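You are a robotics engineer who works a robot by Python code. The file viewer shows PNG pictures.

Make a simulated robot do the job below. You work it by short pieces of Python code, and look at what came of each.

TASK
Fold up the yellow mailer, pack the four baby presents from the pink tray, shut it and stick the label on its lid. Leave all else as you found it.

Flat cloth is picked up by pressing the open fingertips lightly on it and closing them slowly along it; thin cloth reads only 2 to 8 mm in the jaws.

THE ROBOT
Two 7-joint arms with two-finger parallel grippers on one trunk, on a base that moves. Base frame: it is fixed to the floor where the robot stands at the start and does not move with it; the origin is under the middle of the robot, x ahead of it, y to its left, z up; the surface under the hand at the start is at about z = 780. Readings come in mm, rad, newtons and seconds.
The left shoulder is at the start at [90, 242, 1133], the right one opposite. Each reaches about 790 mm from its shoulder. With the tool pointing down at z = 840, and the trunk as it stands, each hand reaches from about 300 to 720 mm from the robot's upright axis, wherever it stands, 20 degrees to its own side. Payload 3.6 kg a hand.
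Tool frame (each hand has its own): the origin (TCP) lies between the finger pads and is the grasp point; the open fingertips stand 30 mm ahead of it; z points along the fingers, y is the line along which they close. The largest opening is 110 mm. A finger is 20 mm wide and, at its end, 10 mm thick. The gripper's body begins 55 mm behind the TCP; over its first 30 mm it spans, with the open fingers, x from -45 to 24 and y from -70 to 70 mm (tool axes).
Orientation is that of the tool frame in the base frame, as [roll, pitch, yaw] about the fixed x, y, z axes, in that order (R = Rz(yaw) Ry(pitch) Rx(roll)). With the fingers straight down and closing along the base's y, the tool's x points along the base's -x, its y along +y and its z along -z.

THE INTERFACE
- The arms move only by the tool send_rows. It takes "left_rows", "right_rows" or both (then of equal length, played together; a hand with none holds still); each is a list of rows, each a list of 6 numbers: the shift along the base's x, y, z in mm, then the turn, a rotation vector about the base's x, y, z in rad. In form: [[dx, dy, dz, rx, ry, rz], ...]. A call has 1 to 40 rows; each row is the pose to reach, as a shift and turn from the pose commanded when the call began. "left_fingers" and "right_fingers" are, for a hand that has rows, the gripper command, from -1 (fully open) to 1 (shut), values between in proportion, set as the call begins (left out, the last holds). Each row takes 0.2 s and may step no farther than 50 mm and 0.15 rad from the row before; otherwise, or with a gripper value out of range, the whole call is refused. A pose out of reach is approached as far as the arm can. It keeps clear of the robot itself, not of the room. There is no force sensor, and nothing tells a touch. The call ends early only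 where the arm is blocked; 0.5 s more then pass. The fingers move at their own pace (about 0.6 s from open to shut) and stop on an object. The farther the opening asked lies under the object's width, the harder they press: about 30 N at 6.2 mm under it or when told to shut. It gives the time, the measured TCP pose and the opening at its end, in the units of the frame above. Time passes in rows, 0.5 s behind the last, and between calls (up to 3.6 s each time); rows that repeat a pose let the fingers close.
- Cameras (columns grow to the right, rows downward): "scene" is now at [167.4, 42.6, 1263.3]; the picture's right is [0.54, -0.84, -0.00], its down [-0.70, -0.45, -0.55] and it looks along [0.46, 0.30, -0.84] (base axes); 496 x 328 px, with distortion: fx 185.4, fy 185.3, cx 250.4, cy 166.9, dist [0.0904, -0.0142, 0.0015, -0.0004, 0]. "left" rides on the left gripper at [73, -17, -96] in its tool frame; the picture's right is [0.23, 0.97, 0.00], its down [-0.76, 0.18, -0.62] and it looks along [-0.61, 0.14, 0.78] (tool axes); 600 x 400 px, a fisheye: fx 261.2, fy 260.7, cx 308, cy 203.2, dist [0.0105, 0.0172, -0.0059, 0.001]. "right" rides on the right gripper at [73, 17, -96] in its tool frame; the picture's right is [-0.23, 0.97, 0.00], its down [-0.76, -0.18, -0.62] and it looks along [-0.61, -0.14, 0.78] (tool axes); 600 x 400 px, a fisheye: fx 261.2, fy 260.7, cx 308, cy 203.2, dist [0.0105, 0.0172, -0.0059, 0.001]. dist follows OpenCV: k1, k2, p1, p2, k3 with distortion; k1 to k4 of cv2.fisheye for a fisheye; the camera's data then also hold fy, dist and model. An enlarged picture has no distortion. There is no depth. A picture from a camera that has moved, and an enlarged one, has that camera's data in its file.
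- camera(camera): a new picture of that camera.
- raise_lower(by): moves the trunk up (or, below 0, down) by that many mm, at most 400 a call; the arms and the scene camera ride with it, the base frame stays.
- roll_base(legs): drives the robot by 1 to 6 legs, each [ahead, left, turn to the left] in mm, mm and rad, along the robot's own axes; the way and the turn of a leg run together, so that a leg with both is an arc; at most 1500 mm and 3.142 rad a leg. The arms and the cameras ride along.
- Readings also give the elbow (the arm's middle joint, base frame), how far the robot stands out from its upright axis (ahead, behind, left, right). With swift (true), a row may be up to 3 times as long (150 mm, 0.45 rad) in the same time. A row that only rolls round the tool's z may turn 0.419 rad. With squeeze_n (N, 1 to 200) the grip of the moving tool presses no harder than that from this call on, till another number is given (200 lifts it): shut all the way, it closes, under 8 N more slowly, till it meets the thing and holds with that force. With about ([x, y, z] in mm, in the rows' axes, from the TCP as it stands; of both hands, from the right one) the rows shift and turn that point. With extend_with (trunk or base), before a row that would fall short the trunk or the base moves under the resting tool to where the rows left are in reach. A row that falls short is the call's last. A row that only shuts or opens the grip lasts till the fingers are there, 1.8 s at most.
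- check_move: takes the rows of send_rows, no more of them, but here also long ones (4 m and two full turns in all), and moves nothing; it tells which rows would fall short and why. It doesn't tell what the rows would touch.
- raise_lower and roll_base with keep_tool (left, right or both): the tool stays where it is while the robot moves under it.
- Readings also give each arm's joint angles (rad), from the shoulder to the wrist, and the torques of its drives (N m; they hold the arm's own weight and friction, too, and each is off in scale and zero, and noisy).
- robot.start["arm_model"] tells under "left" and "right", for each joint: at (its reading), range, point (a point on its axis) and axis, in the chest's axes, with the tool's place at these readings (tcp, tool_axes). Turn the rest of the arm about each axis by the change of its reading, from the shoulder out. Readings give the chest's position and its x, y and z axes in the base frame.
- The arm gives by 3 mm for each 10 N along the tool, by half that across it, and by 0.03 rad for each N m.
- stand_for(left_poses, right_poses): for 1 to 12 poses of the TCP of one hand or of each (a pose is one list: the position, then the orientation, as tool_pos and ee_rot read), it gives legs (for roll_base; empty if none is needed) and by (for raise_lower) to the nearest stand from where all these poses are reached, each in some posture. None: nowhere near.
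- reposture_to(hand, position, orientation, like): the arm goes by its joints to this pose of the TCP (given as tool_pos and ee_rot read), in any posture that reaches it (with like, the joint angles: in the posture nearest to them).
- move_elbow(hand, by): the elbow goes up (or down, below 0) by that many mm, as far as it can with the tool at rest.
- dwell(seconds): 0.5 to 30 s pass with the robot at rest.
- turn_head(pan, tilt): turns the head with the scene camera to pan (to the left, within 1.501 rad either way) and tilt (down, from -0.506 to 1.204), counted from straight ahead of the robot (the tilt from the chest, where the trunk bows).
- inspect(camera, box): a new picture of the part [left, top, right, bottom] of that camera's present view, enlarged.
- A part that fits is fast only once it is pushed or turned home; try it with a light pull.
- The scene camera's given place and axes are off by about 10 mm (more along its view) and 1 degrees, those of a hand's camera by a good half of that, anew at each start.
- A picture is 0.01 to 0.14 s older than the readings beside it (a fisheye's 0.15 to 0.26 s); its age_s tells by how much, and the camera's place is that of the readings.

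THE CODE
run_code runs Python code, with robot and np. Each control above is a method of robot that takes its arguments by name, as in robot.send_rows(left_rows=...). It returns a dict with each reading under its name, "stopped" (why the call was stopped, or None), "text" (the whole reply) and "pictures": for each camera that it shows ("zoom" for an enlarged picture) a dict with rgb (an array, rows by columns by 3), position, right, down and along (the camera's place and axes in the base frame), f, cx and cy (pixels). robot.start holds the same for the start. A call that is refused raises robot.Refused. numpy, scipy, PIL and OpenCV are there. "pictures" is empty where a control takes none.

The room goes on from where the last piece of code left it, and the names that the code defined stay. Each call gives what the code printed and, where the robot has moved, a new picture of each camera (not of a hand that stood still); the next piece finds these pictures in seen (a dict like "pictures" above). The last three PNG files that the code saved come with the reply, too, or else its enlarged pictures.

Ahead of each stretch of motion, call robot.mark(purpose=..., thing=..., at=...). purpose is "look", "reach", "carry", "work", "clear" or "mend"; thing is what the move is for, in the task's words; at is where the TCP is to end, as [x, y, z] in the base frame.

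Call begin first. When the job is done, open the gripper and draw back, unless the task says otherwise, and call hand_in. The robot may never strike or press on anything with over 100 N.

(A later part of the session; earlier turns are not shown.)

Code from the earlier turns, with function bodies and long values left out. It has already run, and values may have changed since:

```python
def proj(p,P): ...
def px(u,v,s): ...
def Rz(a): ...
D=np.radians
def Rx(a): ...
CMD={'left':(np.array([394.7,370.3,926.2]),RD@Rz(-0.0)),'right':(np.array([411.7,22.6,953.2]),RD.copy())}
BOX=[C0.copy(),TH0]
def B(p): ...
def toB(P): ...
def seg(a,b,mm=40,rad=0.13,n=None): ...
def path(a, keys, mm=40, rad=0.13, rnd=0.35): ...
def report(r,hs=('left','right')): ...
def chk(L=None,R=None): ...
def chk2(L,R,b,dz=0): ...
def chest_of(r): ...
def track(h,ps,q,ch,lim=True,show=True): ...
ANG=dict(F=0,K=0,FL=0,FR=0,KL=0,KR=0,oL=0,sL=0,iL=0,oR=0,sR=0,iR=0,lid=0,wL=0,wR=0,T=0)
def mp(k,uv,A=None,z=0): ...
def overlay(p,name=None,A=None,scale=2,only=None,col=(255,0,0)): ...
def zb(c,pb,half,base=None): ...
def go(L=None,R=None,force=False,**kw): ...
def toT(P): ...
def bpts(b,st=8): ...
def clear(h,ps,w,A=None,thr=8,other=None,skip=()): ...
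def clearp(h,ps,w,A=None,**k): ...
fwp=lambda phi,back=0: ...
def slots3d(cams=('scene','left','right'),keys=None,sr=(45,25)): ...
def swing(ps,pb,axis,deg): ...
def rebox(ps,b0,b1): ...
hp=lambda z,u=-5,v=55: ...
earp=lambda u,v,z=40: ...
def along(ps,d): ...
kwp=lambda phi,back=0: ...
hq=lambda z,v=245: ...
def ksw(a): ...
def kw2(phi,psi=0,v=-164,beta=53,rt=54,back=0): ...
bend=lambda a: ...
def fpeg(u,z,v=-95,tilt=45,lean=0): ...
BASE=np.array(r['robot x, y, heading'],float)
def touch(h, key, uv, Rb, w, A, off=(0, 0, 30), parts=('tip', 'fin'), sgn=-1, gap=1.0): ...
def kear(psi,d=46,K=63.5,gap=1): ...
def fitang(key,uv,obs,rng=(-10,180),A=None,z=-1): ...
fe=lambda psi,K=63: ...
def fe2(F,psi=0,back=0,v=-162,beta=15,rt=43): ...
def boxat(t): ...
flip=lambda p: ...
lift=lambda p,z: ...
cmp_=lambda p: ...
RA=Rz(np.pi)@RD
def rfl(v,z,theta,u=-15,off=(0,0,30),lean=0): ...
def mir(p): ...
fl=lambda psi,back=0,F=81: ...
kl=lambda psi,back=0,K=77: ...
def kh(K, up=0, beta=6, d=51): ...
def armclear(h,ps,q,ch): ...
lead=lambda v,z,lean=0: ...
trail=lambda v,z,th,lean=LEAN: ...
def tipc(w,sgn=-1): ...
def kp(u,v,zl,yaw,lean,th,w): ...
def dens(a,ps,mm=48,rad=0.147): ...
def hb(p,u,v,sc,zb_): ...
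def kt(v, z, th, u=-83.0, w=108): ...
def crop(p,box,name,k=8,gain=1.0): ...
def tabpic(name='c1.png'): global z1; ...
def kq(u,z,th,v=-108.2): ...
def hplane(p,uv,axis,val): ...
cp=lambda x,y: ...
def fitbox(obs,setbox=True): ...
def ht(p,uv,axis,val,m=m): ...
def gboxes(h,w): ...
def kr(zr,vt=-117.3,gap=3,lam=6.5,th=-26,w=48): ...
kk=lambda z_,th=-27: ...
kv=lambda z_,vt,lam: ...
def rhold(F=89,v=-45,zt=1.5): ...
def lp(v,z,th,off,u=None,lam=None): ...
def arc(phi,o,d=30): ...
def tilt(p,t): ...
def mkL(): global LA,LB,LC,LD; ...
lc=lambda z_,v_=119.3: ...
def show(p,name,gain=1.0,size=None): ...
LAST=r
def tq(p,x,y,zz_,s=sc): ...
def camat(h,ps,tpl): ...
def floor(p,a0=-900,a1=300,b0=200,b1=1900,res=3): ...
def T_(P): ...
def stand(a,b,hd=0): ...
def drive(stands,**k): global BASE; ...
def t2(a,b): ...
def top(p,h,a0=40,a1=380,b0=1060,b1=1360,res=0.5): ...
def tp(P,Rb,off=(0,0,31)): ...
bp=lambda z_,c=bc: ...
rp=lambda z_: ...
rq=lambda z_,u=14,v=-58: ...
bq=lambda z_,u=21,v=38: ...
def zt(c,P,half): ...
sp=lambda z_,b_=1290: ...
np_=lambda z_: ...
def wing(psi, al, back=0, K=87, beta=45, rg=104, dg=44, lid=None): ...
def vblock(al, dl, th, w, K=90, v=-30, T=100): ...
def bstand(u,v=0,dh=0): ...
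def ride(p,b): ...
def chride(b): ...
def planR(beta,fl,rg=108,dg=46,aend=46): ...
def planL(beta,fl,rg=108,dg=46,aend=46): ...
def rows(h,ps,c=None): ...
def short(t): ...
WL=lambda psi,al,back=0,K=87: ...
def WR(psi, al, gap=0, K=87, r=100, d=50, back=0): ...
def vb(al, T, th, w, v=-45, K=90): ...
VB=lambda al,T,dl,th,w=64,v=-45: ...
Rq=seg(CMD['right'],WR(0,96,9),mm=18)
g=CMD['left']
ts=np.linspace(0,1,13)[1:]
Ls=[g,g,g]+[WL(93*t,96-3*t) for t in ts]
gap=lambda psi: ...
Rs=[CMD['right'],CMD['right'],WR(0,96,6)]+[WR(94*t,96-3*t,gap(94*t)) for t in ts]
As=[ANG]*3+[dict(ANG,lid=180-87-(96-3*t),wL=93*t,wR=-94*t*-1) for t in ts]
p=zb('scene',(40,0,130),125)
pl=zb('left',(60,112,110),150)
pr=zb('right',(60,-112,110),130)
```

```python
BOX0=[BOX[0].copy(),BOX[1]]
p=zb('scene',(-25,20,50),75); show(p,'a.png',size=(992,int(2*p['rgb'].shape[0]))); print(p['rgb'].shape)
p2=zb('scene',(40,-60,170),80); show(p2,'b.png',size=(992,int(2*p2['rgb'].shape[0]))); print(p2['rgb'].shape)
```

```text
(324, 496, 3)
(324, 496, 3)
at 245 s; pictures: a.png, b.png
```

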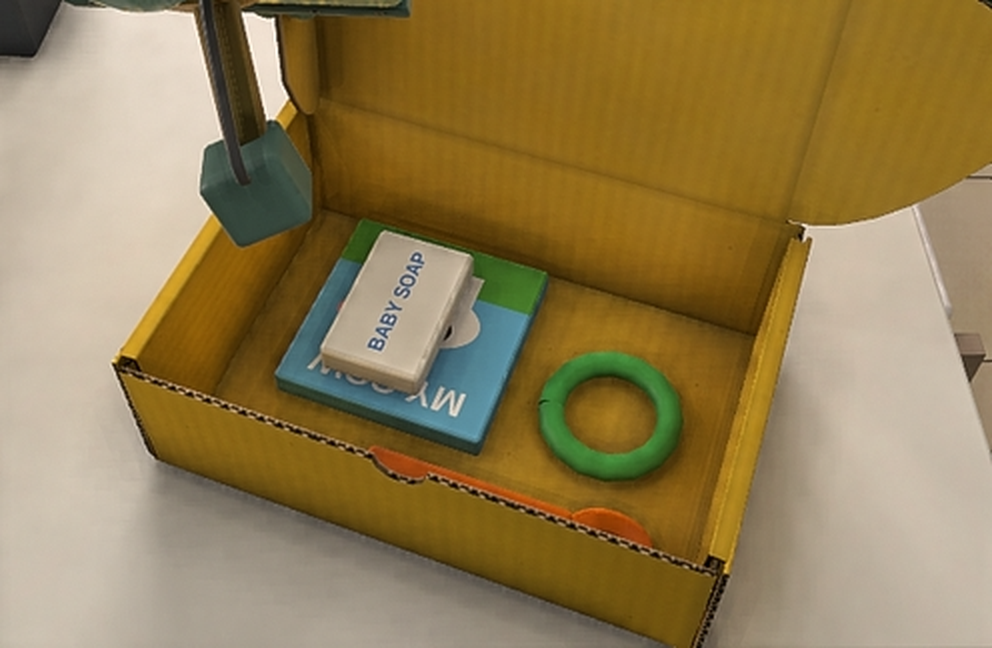

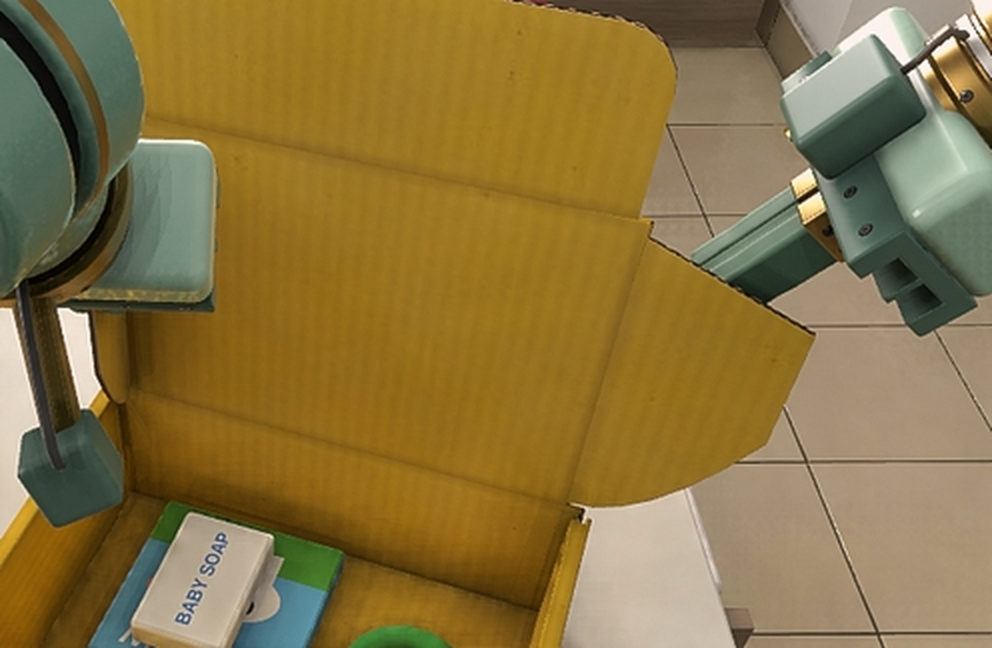

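```python
fitbox([(p,157,460,2,(-80,124,-1)),(p,112,362,2,(-80,124.5,79)),(p,730,573,2,(-80,-124.5,79)),(p,812,238,2,(80,-124.5,79))])
print('turn',np.degrees(BOX[1]-BOX0[1]),'corners T',[toT(B((a,b_,0)))[:2].round() for a in(-80,80) for b_ in(124,-124)])
from scipy.optimize import least_squares
def fitang(obs,keys,x0):
    def f(x):
        A=dict(ANG,**dict(zip(keys,x))); return np.concatenate([proj(pp,B(mp(k,uv,A)))[0]-np.array(px(x_,y_,s)).ravel() for pp,x_,y_,s,k,uv in obs])
    s=least_squares(f,x0); print(dict(zip(keys,s.x.round(1))),s.fun.round(1)); return dict(zip(keys,s.x))
a=fitang([(p2,814,334,2,'wR',(282,-181)),(p2,767,444,2,'wR',(225,-181)),(p2,651,222,2,'lid',(312.5,-112.5)),(p2,570,503,2,'lid',(158,-112.5))],('K','lid','wR'),(87,0,20))
ANG.update(a); ANG['wL']=93+np.degrees(BOX0[1]-BOX[1])
pp=zb('scene',(40,0,130),125); overlay(pp,'a.png',scale=1.8)
overlay(pl,'b.png',scale=1.5); overlay(pr,'c.png',scale=1.5)
```

```text
centre [430.3 153. ] deg -7.73 res [[-0.5, 1.7], [0.4, -0.2], [0.1, -0.9], [0.1, -0.6]]
turn -15.188348663890217 corners T [array([ 82., 373.]), array([ -4., 140.]), array([232., 317.]), array([146.,  85.])]
{'K': np.float64(82.9), 'lid': np.float64(4.3), 'wR': np.float64(2.7)} [ 2.4  0.8  0.5 -0.2  2.2  0.2 -0.5 -0.3]
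at 245 s; pictures: a.png, b.png, c.png
```

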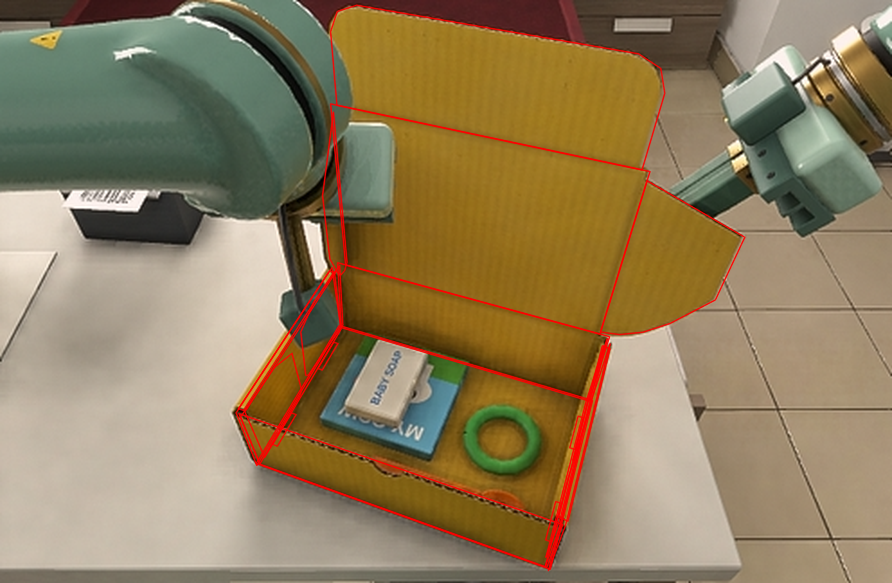

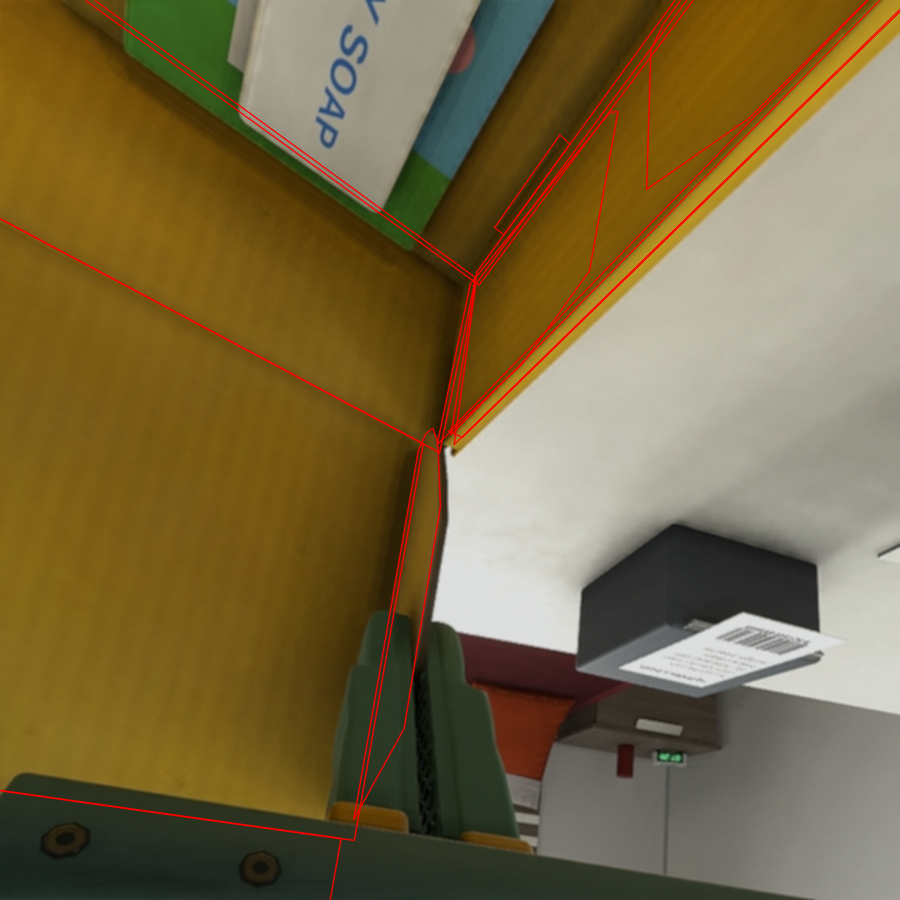

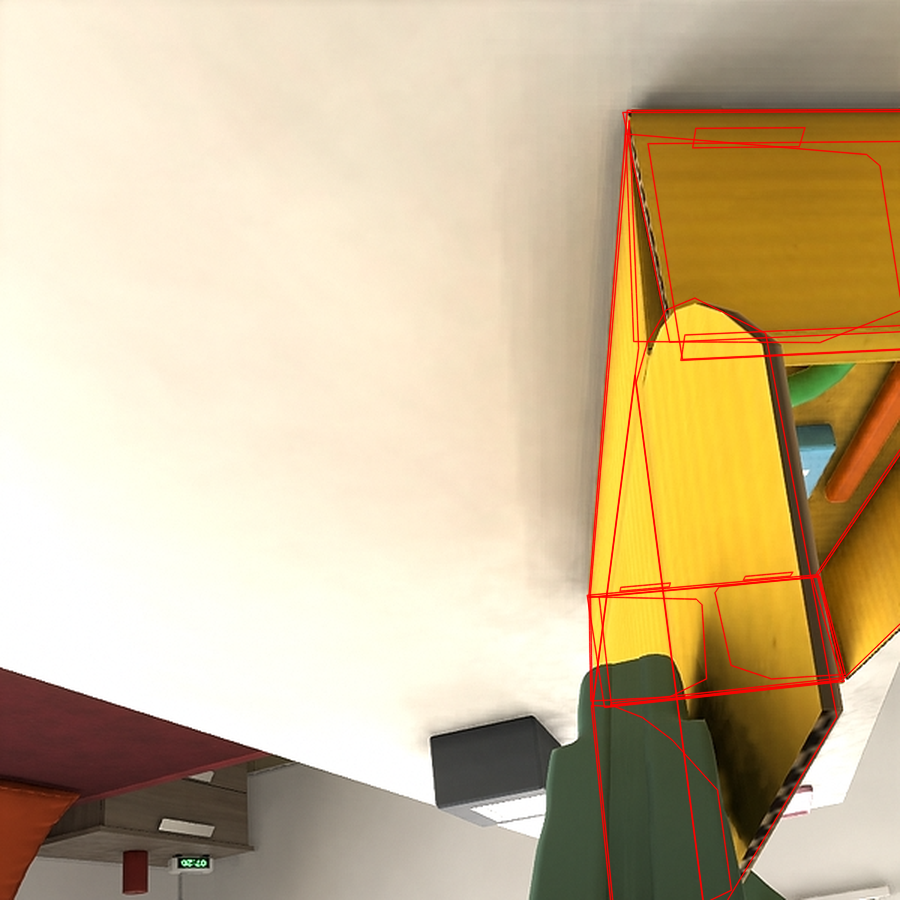

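```python
BOX1=[BOX[0].copy(),BOX[1]]; dth=BOX0[1]-BOX1[1]
Rr=Rz(dth)[:2,:2]; PIV=np.linalg.solve(np.eye(2)-Rr,BOX0[0][:2]-Rr@BOX1[0][:2]); print('pivot',toB(np.r_[PIV,0])[:2].round(1))
def boxat(t): 
    BOX[:]=[np.r_[PIV+Rz(dth*t)[:2,:2]@(BOX1[0][:2]-PIV),BOX1[0][2]],BOX1[1]+dth*t]
for bR in (8,12,16):
    WRp=lambda psi,al,back=0,K=87: mir(wing(psi,al,back,K,bR,103,49))
    boxat(0); c=CMD['right']; g=WRp(3,92.8,0,83); pre=WRp(3,92.8,55,83)
    k1=(c[0]+Rz(BOX[1])@np.array([18,-40,45]),c[1])
    mid=(B((115,-235,275)),Rz(BOX[1])@Rx(D(22))@RA)
    Rs=path(c,[k1,mid,pre,g],mm=42,rad=0.145)
    print('beta',bR,len(Rs)); clearp('right',Rs,44,thr=12)
    S=[];As=[]
    for t in np.linspace(0,1,13)[1:]:
        boxat(min(1,t*1.5)); S.append(WRp(3+90*t,93,0,83+4*t)); A=dict(ANG,K=83+4*t,lid=180-93-83-4*t,wR=3+90*t,wL=93); o_=clear('right',S[-1],3,A,thr=10,skip=('wR',))
        if o_: print('sw',t,o_)
    boxat(1); Lw=[];Rw=[]
    for al in np.linspace(93,49,8)[1:]:
        K=min(90,87+(93-al)/3); Rw.append(WRp(93,al,0,K)); Lw.append(WL(93,al,0,K)); o_=clear('right',Rw[-1],3,dict(ANG,K=K,lid=180-K-al,wR=93,wL=93),thr=10,skip=('wR',),other=(Lw[-1],3))
        if o_: print('low',al,o_)
    allR=Rs[1::2]+[Rs[-1]]+S[1::2]+Rw
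    print(short(chk2([CMD['left']]*(len(allR)-len(Lw))+Lw,allR,BASE)))
    q,w=track('right',Rs+S,LAST['right_joint angles'],chest_of(LAST),show=False); track('right',Rw[-3:],q,chest_of(LAST))
boxat(0)
```

```text
pivot [ 95.7 127.2]
beta 8 22
0 [('wR', 'tip+', -5.8)]
1 [('wR', 'tip+', 9.1)]
21 [('T', 'cam', -0.5)]
sw 0.08333333333333333 [('T', 'cam', -0.6)]
sw 0.16666666666666666 [('T', 'cam', 1.1)]
sw 0.25 [('T', 'cam', 2.5)]
sw 0.3333333333333333 [('T', 'cam', 3.2)]
sw 0.41666666666666663 [('T', 'cam', 3.7)]
sw 0.5 [('T', 'cam', 4.1)]
sw 0.5833333333333333 [('T', 'cam', 4.6)]
sw 0.6666666666666666 [('T', 'cam', 5.0)]
sw 0.75 [('T', 'cam', 5.4)]
sw 0.8333333333333333 [('T', 'cam', 5.6)]
sw 0.9166666666666666 [('T', 'cam', 5.7)]
sw 1.0 [('T', 'cam', 5.6)]
low 86.71428571428571 [('T', 'cam', 5.6)]
low 80.42857142857143 [('T', 'cam', 5.6)]
low 74.14285714285714 [('T', 'cam', 5.6)]
low 67.85714285714286 [('T', 'cam', 5.6)]
low 61.57142857142857 [('T', 'cam', 5.6)]
low 55.285714285714285 [('T', 'cam', 5.6)]
low 49.0 [('T', 'cam', 5.6)]
OK
0 [ 1.83  0.55 -1.78  2.18 -2.8   1.77  1.22] err 0.0 elbow [ 358. -282. 1157.] wrist [ 335.    1. 1105.]
1 [ 2.05  0.44 -2.1   2.25 -2.84  1.6   1.6 ] err 0.0 elbow [ 358. -254. 1212.] wrist [ 310.   -2. 1079.]
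2 [ 2.38  0.03 -2.54  2.29 -2.84  1.31  2.3 ] err 0.0 elbow [ 327. -139. 1304.] wrist [ 287.   -5. 1050.]
beta 12 22
0 [('wR', 'tip+', -5.8)]
1 [('wR', 'tip+', 9.1)]
21 [('T', 'cam', 6.1)]
sw 0.08333333333333333 [('T', 'cam', 6.0)]
sw 0.16666666666666666 [('T', 'cam', 6.4)]
sw 0.25 [('T', 'cam', 7.5)]
sw 0.3333333333333333 [('T', 'cam', 8.3)]
sw 0.41666666666666663 [('T', 'cam', 8.6)]
sw 0.5 [('T', 'cam', 8.8)]
sw 0.5833333333333333 [('T', 'cam', 8.9)]
sw 0.6666666666666666 [('T', 'cam', 9.0)]
sw 0.75 [('T', 'cam', 9.1)]
sw 0.8333333333333333 [('T', 'cam', 9.1)]
sw 0.9166666666666666 [('T', 'cam', 8.9)]
sw 1.0 [('T', 'cam', 8.7)]
low 86.71428571428571 [('T', 'cam', 8.7)]
low 80.42857142857143 [('T', 'cam', 8.7)]
low 74.14285714285714 [('T', 'cam', 8.7)]
low 67.85714285714286 [('T', 'cam', 8.7)]
low 61.57142857142857 [('T', 'cam', 8.7)]
low 55.285714285714285 [('T', 'cam', 8.7)]
low 49.0 [('T', 'cam', 8.7)]
right hand : row 25 (row 25: joint 3, 5 at its end ; short by 5.0 mm and 0.035 rad; another posture of the arm reaches the last pose
0 [ 1.92  0.52 -1.91  2.21 -2.84  1.72  1.37] err 0.0 elbow [ 359. -274. 1179.] wrist [ 323.    1. 1095.]
1 [ 2.22  0.29 -2.32  2.27 -2.84  1.48  1.89] err 0.0 elbow [ 350. -213. 1260.] wrist [ 299.   -2. 1068.]
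2 [ 2.39 -0.05 -2.55  2.29 -2.84  1.37  2.35] err 0.038 elbow [ 320. -115. 1306.] wrist [ 279.    5. 1046.]
beta 16 22
0 [('wR', 'tip+', -5.8)]
1 [('wR', 'tip+', 9.1)]
right hand : row 25 (row 25: joint 3, 5 at its end ; short by 13.0 mm and 0.087 rad; another posture of the arm reaches the last pose
0 [ 2.08  0.43 -2.11  2.24 -2.84  1.61  1.6 ] err 0.0 elbow [ 357. -252. 1221.] wrist [ 311.   -0. 1085.]
1 [ 2.39  0.04 -2.53  2.29 -2.84  1.33  2.28] err 0.0 elbow [ 324. -142. 1308.] wrist [ 288.   -3. 1056.]
2 [ 2.39 -0.13 -2.55  2.28 -2.84  1.44  2.39] err 0.072 elbow [ 314.  -92. 1305.] wrist [ 269.   14. 1039.]
at 245 s; pictures: scene
```

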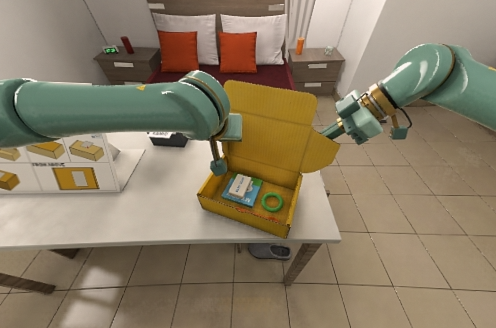

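```python
bR=16; WRp=lambda psi,al,back=0,K=87: mir(wing(psi,al,back,K,bR,103,49))
boxat(0); c=CMD['right']; g=WRp(2,93.5,0,84); pre=WRp(2,93.5,60,84)
k1=(c[0]+Rz(BOX[1])@np.array([18,-40,45]),c[1])
mid=(B((115,-235,275)),Rz(BOX[1])@Rx(D(25))@RA)
RsAll=path(c,[k1,mid,pre,g],mm=42,rad=0.145)
print(gboxes('right',3)); clearp('right',RsAll[:12],0,thr=10); print([toB(q[0]).round().tolist() for q in RsAll])
robot.mark(purpose='mend',thing='right wing of the mailer lid',at=[float(x) for x in g[0]])
r=go(None,RsAll[:13])
pp=zb('scene',(40,0,130),125); overlay(pp,'a.png',scale=1.8)
```

```text
{'tip+': ((-10, 10), (1.5, 11.5), (10, 31)), 'fin+': ((-10, 10), (1.5, 16.5), (-45, 10)), 'car+': ((-14, 14), (1.5, 20.5), (-56, -45)), 'tip-': ((-10, 10), (-11.5, -1.5), (10, 31)), 'fin-': ((-10, 10), (-16.5, -1.5), (-45, 10)), 'car-': ((-14, 14), (-20.5, -1.5), (-56, -45)), 'body': ((-25, 24), (-49, 49), (-85, -55)), 'house': ((-28, 28), (-50, 50), (-112, -85)), 'wrist': ((-45, 45), (-45, 45), (-240, -112)), 'cam': ((58, 112), (-5, 43), (-132, -82)), 'brk': ((30, 80), (0, 24), (-150, -110)), 'sens': ((-46, -24), (-24, 24), (-110, -60)), 'slide': ((-12, 12), (-49, 49), (-72, -55))}
[[122.0, -170.0, 226.0], [125.0, -185.0, 242.0], [125.0, -193.0, 248.0], [124.0, -199.0, 252.0], [123.0, -204.0, 255.0], [122.0, -209.0, 259.0], [120.0, -214.0, 262.0], [119.0, -220.0, 265.0], [118.0, -224.0, 268.0], [116.0, -226.0, 270.0], [115.0, -227.0, 272.0], [113.0, -226.0, 273.0], [111.0, -224.0, 273.0], [110.0, -221.0, 273.0], [108.0, -217.0, 272.0], [106.0, -213.0, 272.0], [105.0, -208.0, 271.0], [103.0, -204.0, 270.0], [101.0, -199.0, 269.0], [99.0, -195.0, 268.0], [98.0, -189.0, 264.0], [95.0, -181.0, 249.0], [93.0, -170.0, 210.0]]
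right tcpB [ 109.3 -223.3  273.4] errB [-2.1  0.9  0.5] rot [-0.    -0.001  0.003] w 0.0 q [ 1.86  0.86 -1.42  1.64 -1.79  1.73  0.25] elb [ 311. -365. 1169.]
at 248 s; pictures: scene, right, a.png
```

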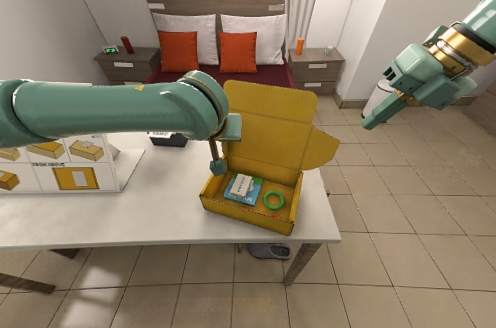

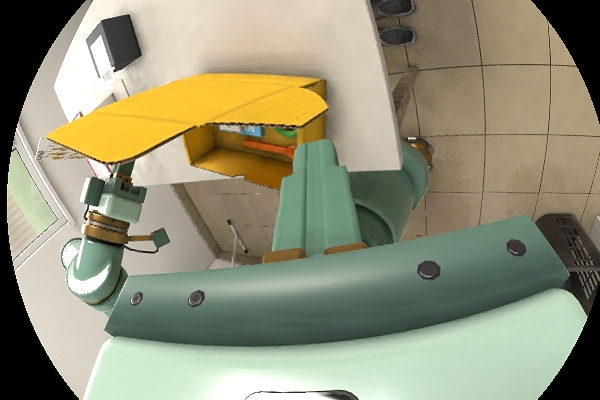

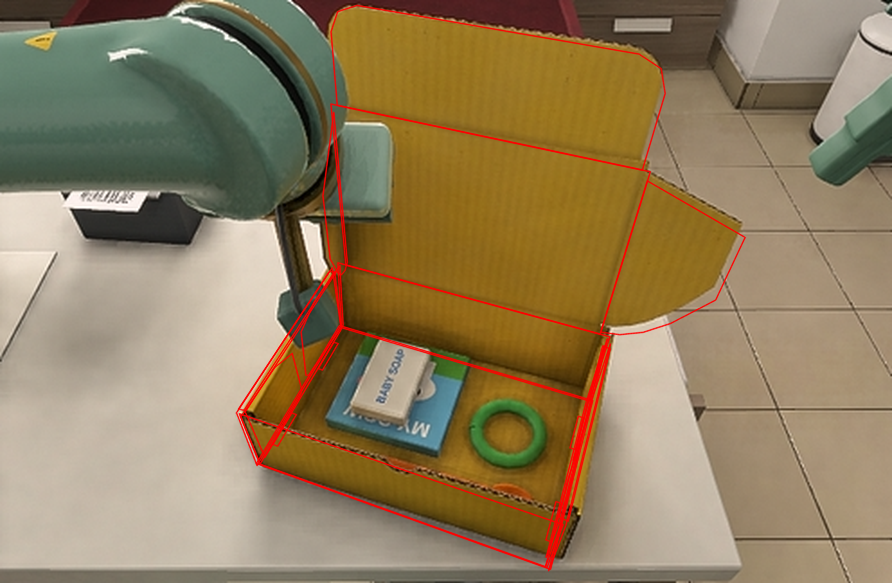

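```python
p=zb('scene',(-15,5,45),75); show(p,'a.png',size=(992,648))
p2=zb('scene',(60,-70,170),80); show(p2,'b.png',size=(992,648))
pr=zb('right',(85,-110,170),110); show(pr,'c.png',size=(900,900))
```

```text
at 248 s; pictures: a.png, b.png, c.png
```

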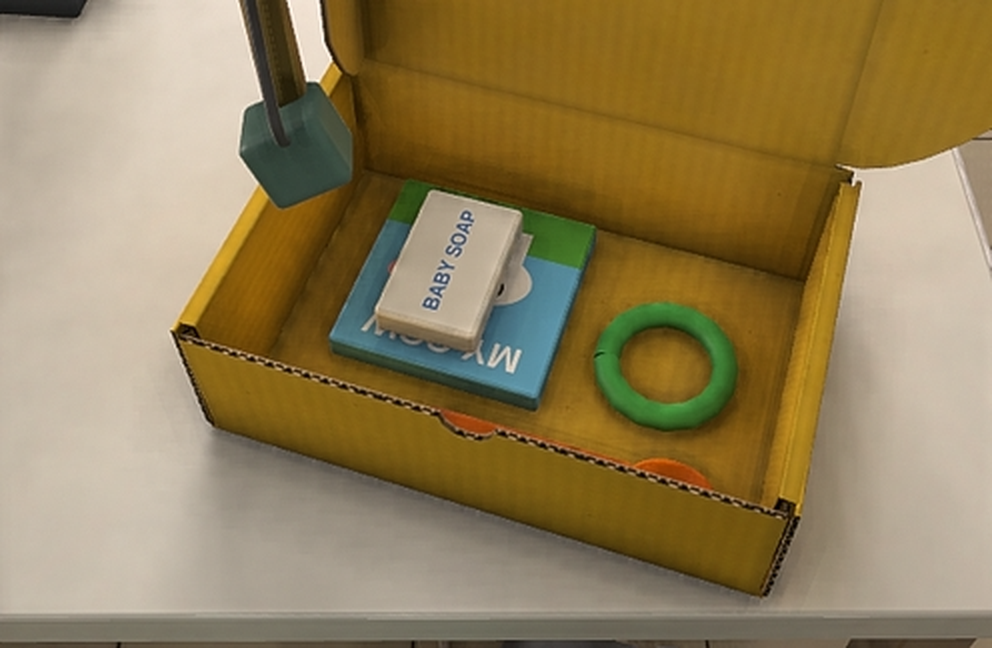

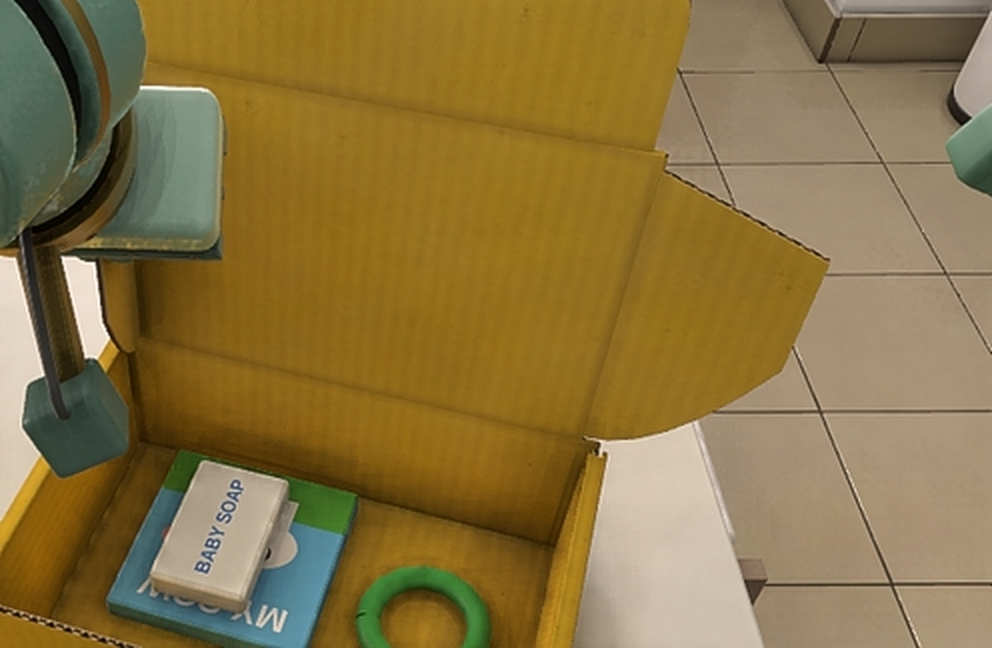

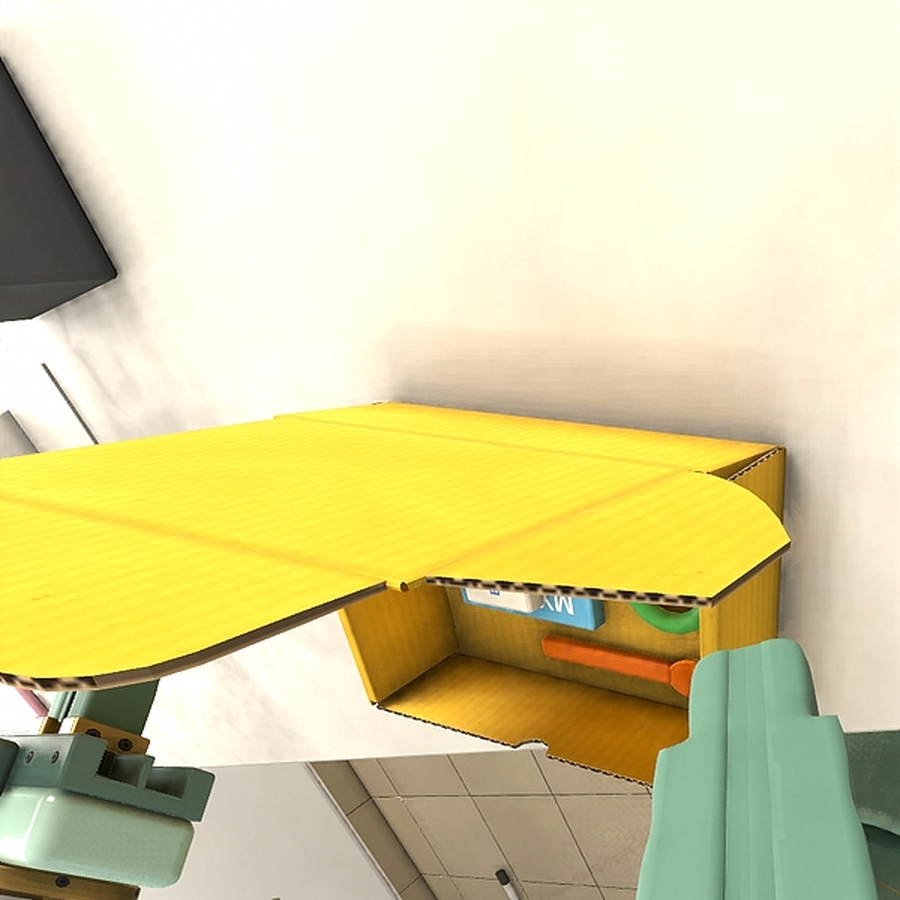

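```python
fitbox([(p,213,427,2,(-80,124,-1)),(p,767,598,2,(-80,-124,-1)),(p,170,331,2,(-80,124.5,79)),(p,801,516,2,(-80,-124.5,79)),(p,861,182,2,(80,-124.5,79))])
a=fitang([(p2,829,261,2,'wR',(282,-181)),(p2,783,370,2,'wR',(225,-181)),(p2,667,154,2,'lid',(312.5,-112.5)),(p2,586,437,2,'lid',(158,-112.5)),(pr,711,605,1.5,'wR',(282,-181)),(pr,790,548,1.5,'wR',(225,-181)),(pr,403,590,1.5,'lid',(312.5,-112.5))],('K','lid','wR'),(87,0,0))
ANG.update(a); al1=180-a['K']-a['lid']; K1=a['K']; print(al1,np.degrees(BOX[1]-BOX0[1]))
BOX1=[BOX[0].copy(),BOX[1]]; dth=BOX0[1]-BOX1[1]
Rr=Rz(dth)[:2,:2]; PIV=np.linalg.solve(np.eye(2)-Rr,BOX0[0][:2]-Rr@BOX1[0][:2]); print('pivot',toB(np.r_[PIV,0])[:2].round(1))
g=WRp(a['wR'],al1,0,K1); pre=WRp(a['wR'],al1,62,K1)
Rs=path(CMD['right'],[pre,g],mm=35,rad=0.145); print(len(Rs)); clearp('right',Rs,36,thr=10)
```

```text
centre [434.7 149.2] deg -5.13 res [[-0.9, 1.1], [-1.0, 0.2], [0.8, -0.3], [0.7, -0.7], [0.4, -0.4]]
{'K': np.float64(84.7), 'lid': np.float64(3.1), 'wR': np.float64(1.9)} [ 1.6  2.6 -0.4  2.1  0.5  3.1 -1.6  1.6 -6.1  1.1 -4.7 -3.7 -6.8  0.6]
92.16050489471854 -12.579709201904077
pivot [101.1 131. ]
11
at 248 s; pictures: none, as the robot has not moved
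```

```python
r=go(None,Rs,rw=36)
pp=zb('scene',(40,0,130),125); overlay(pp,'a.png',scale=1.8)
pr=zb('right',(85,-150,170),130); overlay(pr,'b.png',scale=1.5)
```

```text
right tcpB [  86.9 -169.3  211.4] errB [-2.5  0.7  1. ] rot [0.    0.002 0.004] w 36.0 q [ 1.84  0.68 -1.57  1.61 -1.86  1.64 -0.88] elb [ 343. -319. 1163.]
at 251 s; pictures: scene, right, a.png, b.png
```

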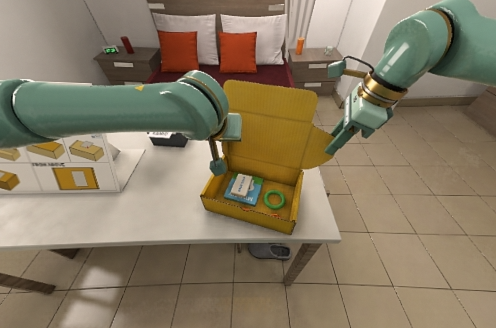

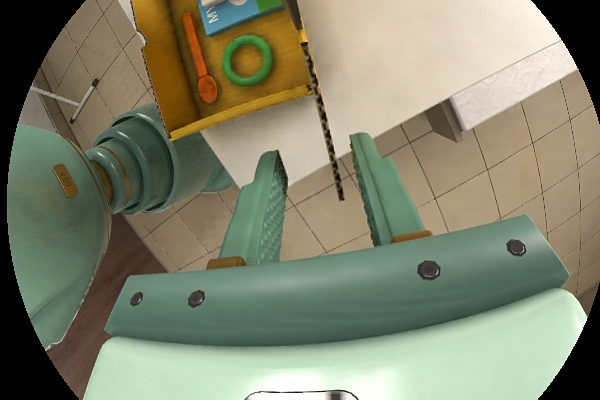

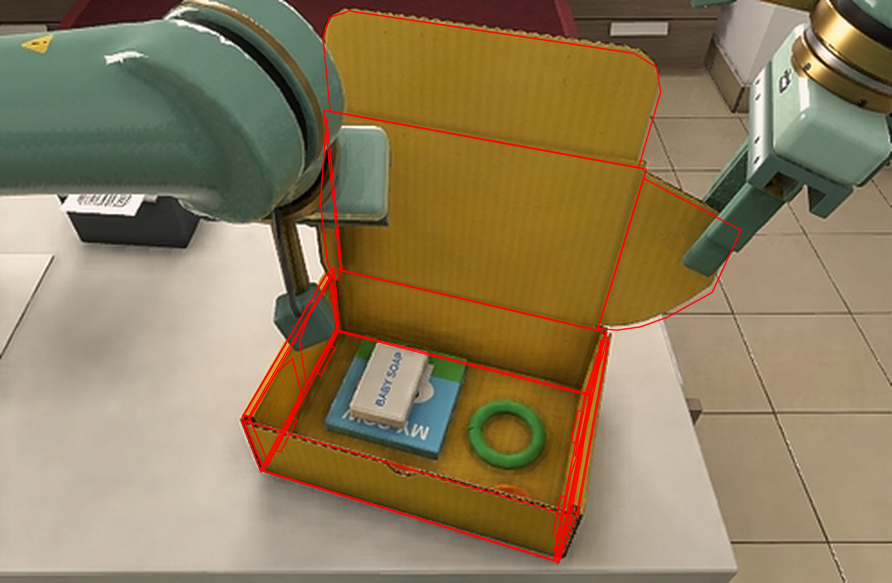

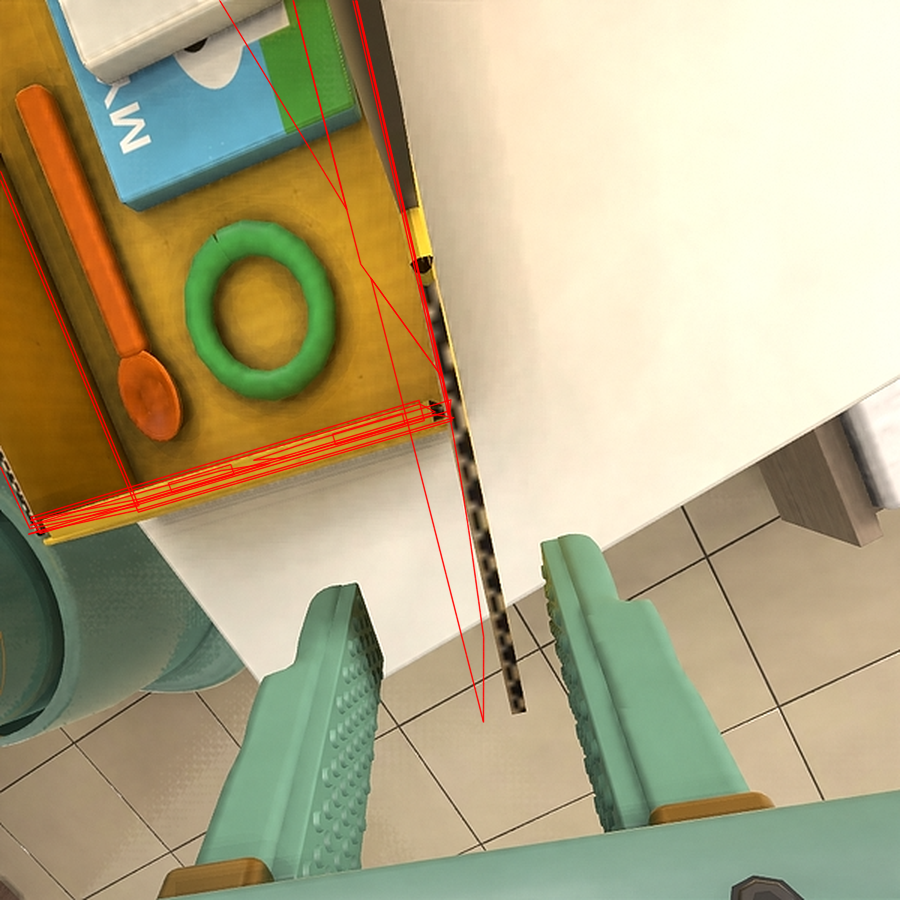

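```python
boxat(0); g=CMD['right']; g2=(g[0]+Rz(BOX[1])@np.array([5,0,0]),g[1])
S=[]
for t in np.linspace(0,1,11)[1:]:
    boxat(min(1,t*1.25)); q=WRp(2+91*t,al1+(93-al1)*t,0,K1+(87-K1)*t); S.append((q[0]+(1-t)*(g2[0]-g[0]),q[1]))
boxat(1); Rs=[g2,g2,g2]+dens(g2,S); print(len(Rs),[toB(q[0]).round().tolist() for q in Rs])
robot.mark(purpose='work',thing='right wing of the mailer lid',at=[float(x) for x in Rs[-1][0]])
r=go(None,Rs,rw=0,squeeze_n=200); report(r,['left'])
ANG.update(K=87,lid=0,wL=93,wR=93)
pp=zb('scene',(40,0,130),125); overlay(pp,'a.png',scale=1.8)
pl=zb('left',(60,112,110),150); overlay(pl,'b.png',scale=1.5)
pr=zb('right',(60,-112,110),130); overlay(pr,'c.png',scale=1.5)
```

```text
15 [[29.0, -161.0, 210.0], [29.0, -161.0, 210.0], [29.0, -161.0, 210.0], [28.0, -160.0, 211.0], [27.0, -158.0, 211.0], [26.0, -155.0, 212.0], [27.0, -151.0, 212.0], [28.0, -147.0, 212.0], [30.0, -141.0, 213.0], [32.0, -135.0, 213.0], [36.0, -128.0, 213.0], [35.0, -123.0, 213.0], [34.0, -119.0, 213.0], [33.0, -114.0, 213.0], [33.0, -109.0, 214.0]]
right tcpB [  32.4 -107.9  214.3] errB [-0.3  1.5  0.8] rot [ 0.001 -0.001  0.002] w 1.6 q [ 1.88  0.45 -1.6   1.63 -2.26  1.83  0.67] elb [ 364. -250. 1174.]
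left tcpB [ 20.8 111.1 198.9] errB [-2.   2.1 -1.3] rot [-0.006  0.    -0.002] w 2.2 q [ 1.69  0.61 -1.53  2.04  1.43 -1.85  2.06] elb [ 246.  489. 1124.]
at 254 s; pictures: scene, right, a.png, b.png, c.png
```

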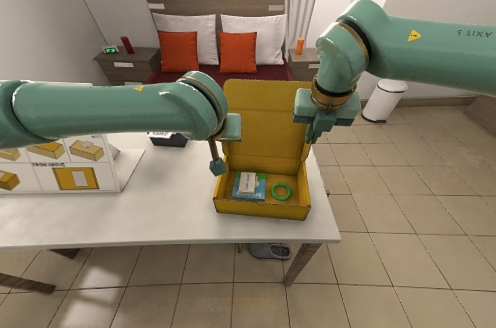

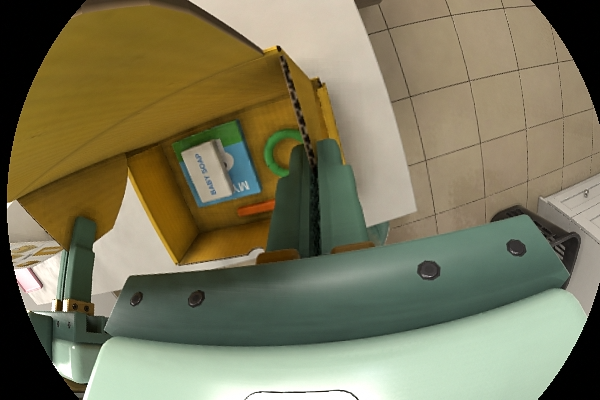

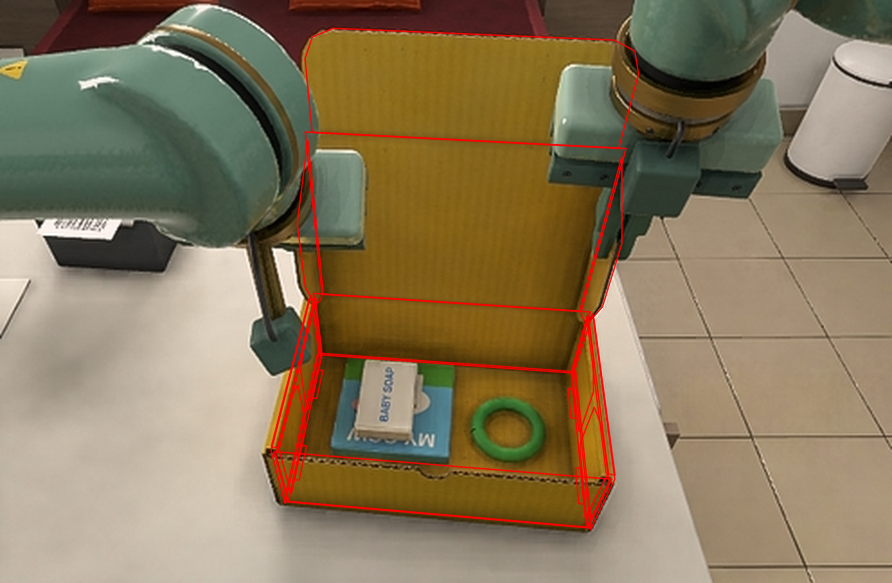

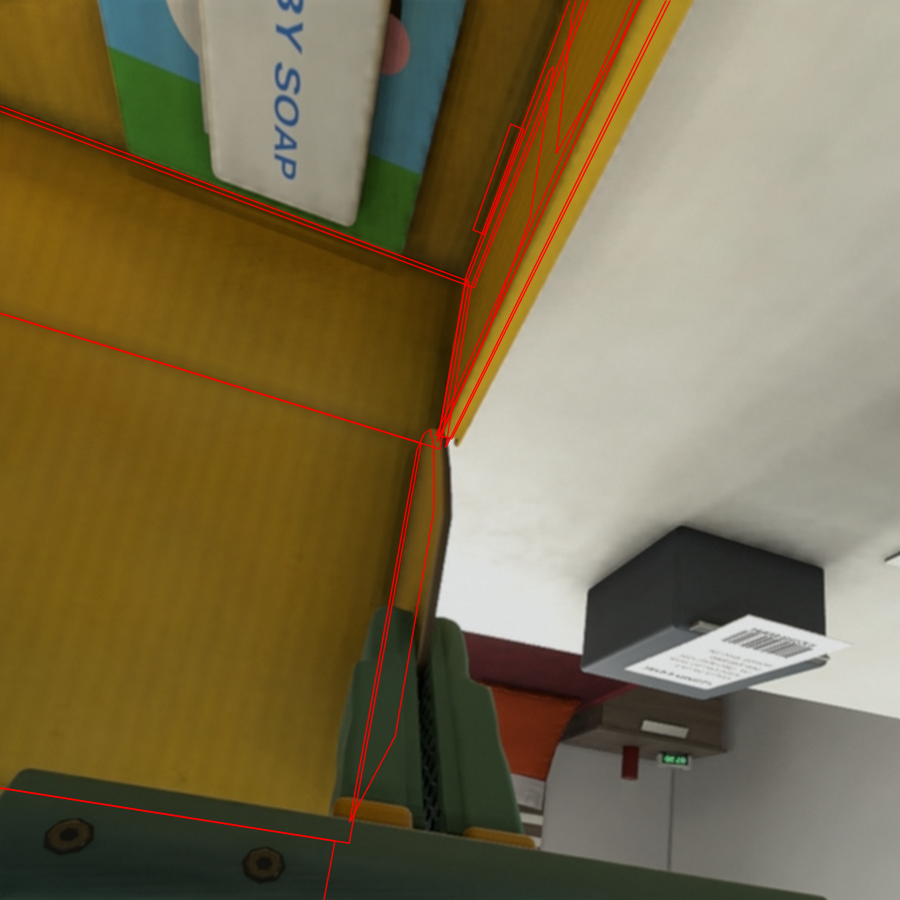

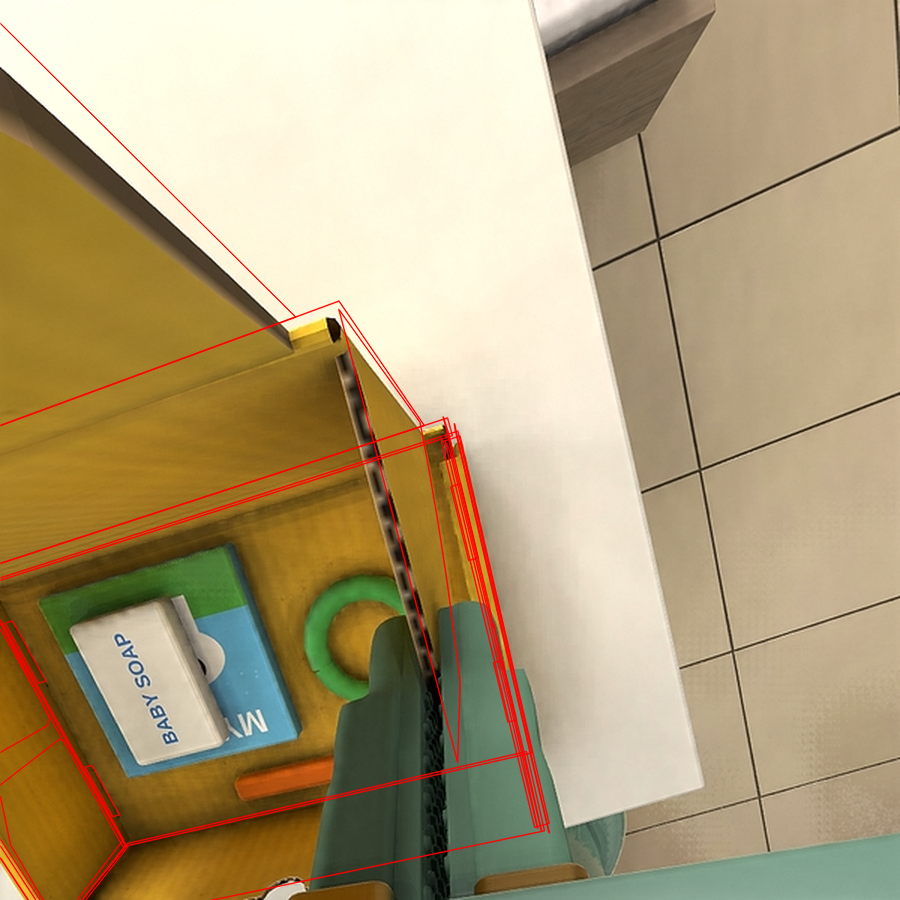

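```python
als=np.linspace(93,63,7)[1:]; Ks=[min(89.5,87+(93-a)/4) for a in als]
Ls=[WL(93,a,0,k) for a,k in zip(als,Ks)]; Rs=[WRp(93,a,0,k) for a,k in zip(als,Ks)]
robot.mark(purpose='work',thing='mailer lid',at=[float(x) for x in Ls[-1][0]])
r=go(Ls,Rs)
ANG.update(K=Ks[-1],lid=180-Ks[-1]-63)
pp=zb('scene',(20,0,110),110); overlay(pp,'a.png',scale=1.8)
pl=zb('left',(50,112,85),100); show(pl,'b.png',gain=1.4)
pr=zb('right',(50,-112,85),90); show(pr,'c.png')
```

```text
left tcpB [-35.1 109.8 154.2] errB [-1.4  0.8  0.4] rot [-0.007  0.005 -0.004] w 2.2 q [ 1.45  0.62 -1.81  2.31  0.67 -2.14  2.54] elb [ 228.  490. 1055.]
right tcpB [ -33.  -106.4  172.1] errB [-1.2  3.1  1.9] rot [-0.003 -0.003  0.   ] w 1.6 q [ 1.99  0.48 -1.99  2.23 -2.87  1.7   1.46] elb [ 357. -266. 1199.]
at 256 s; pictures: scene, right, left, a.png, b.png, c.png
```

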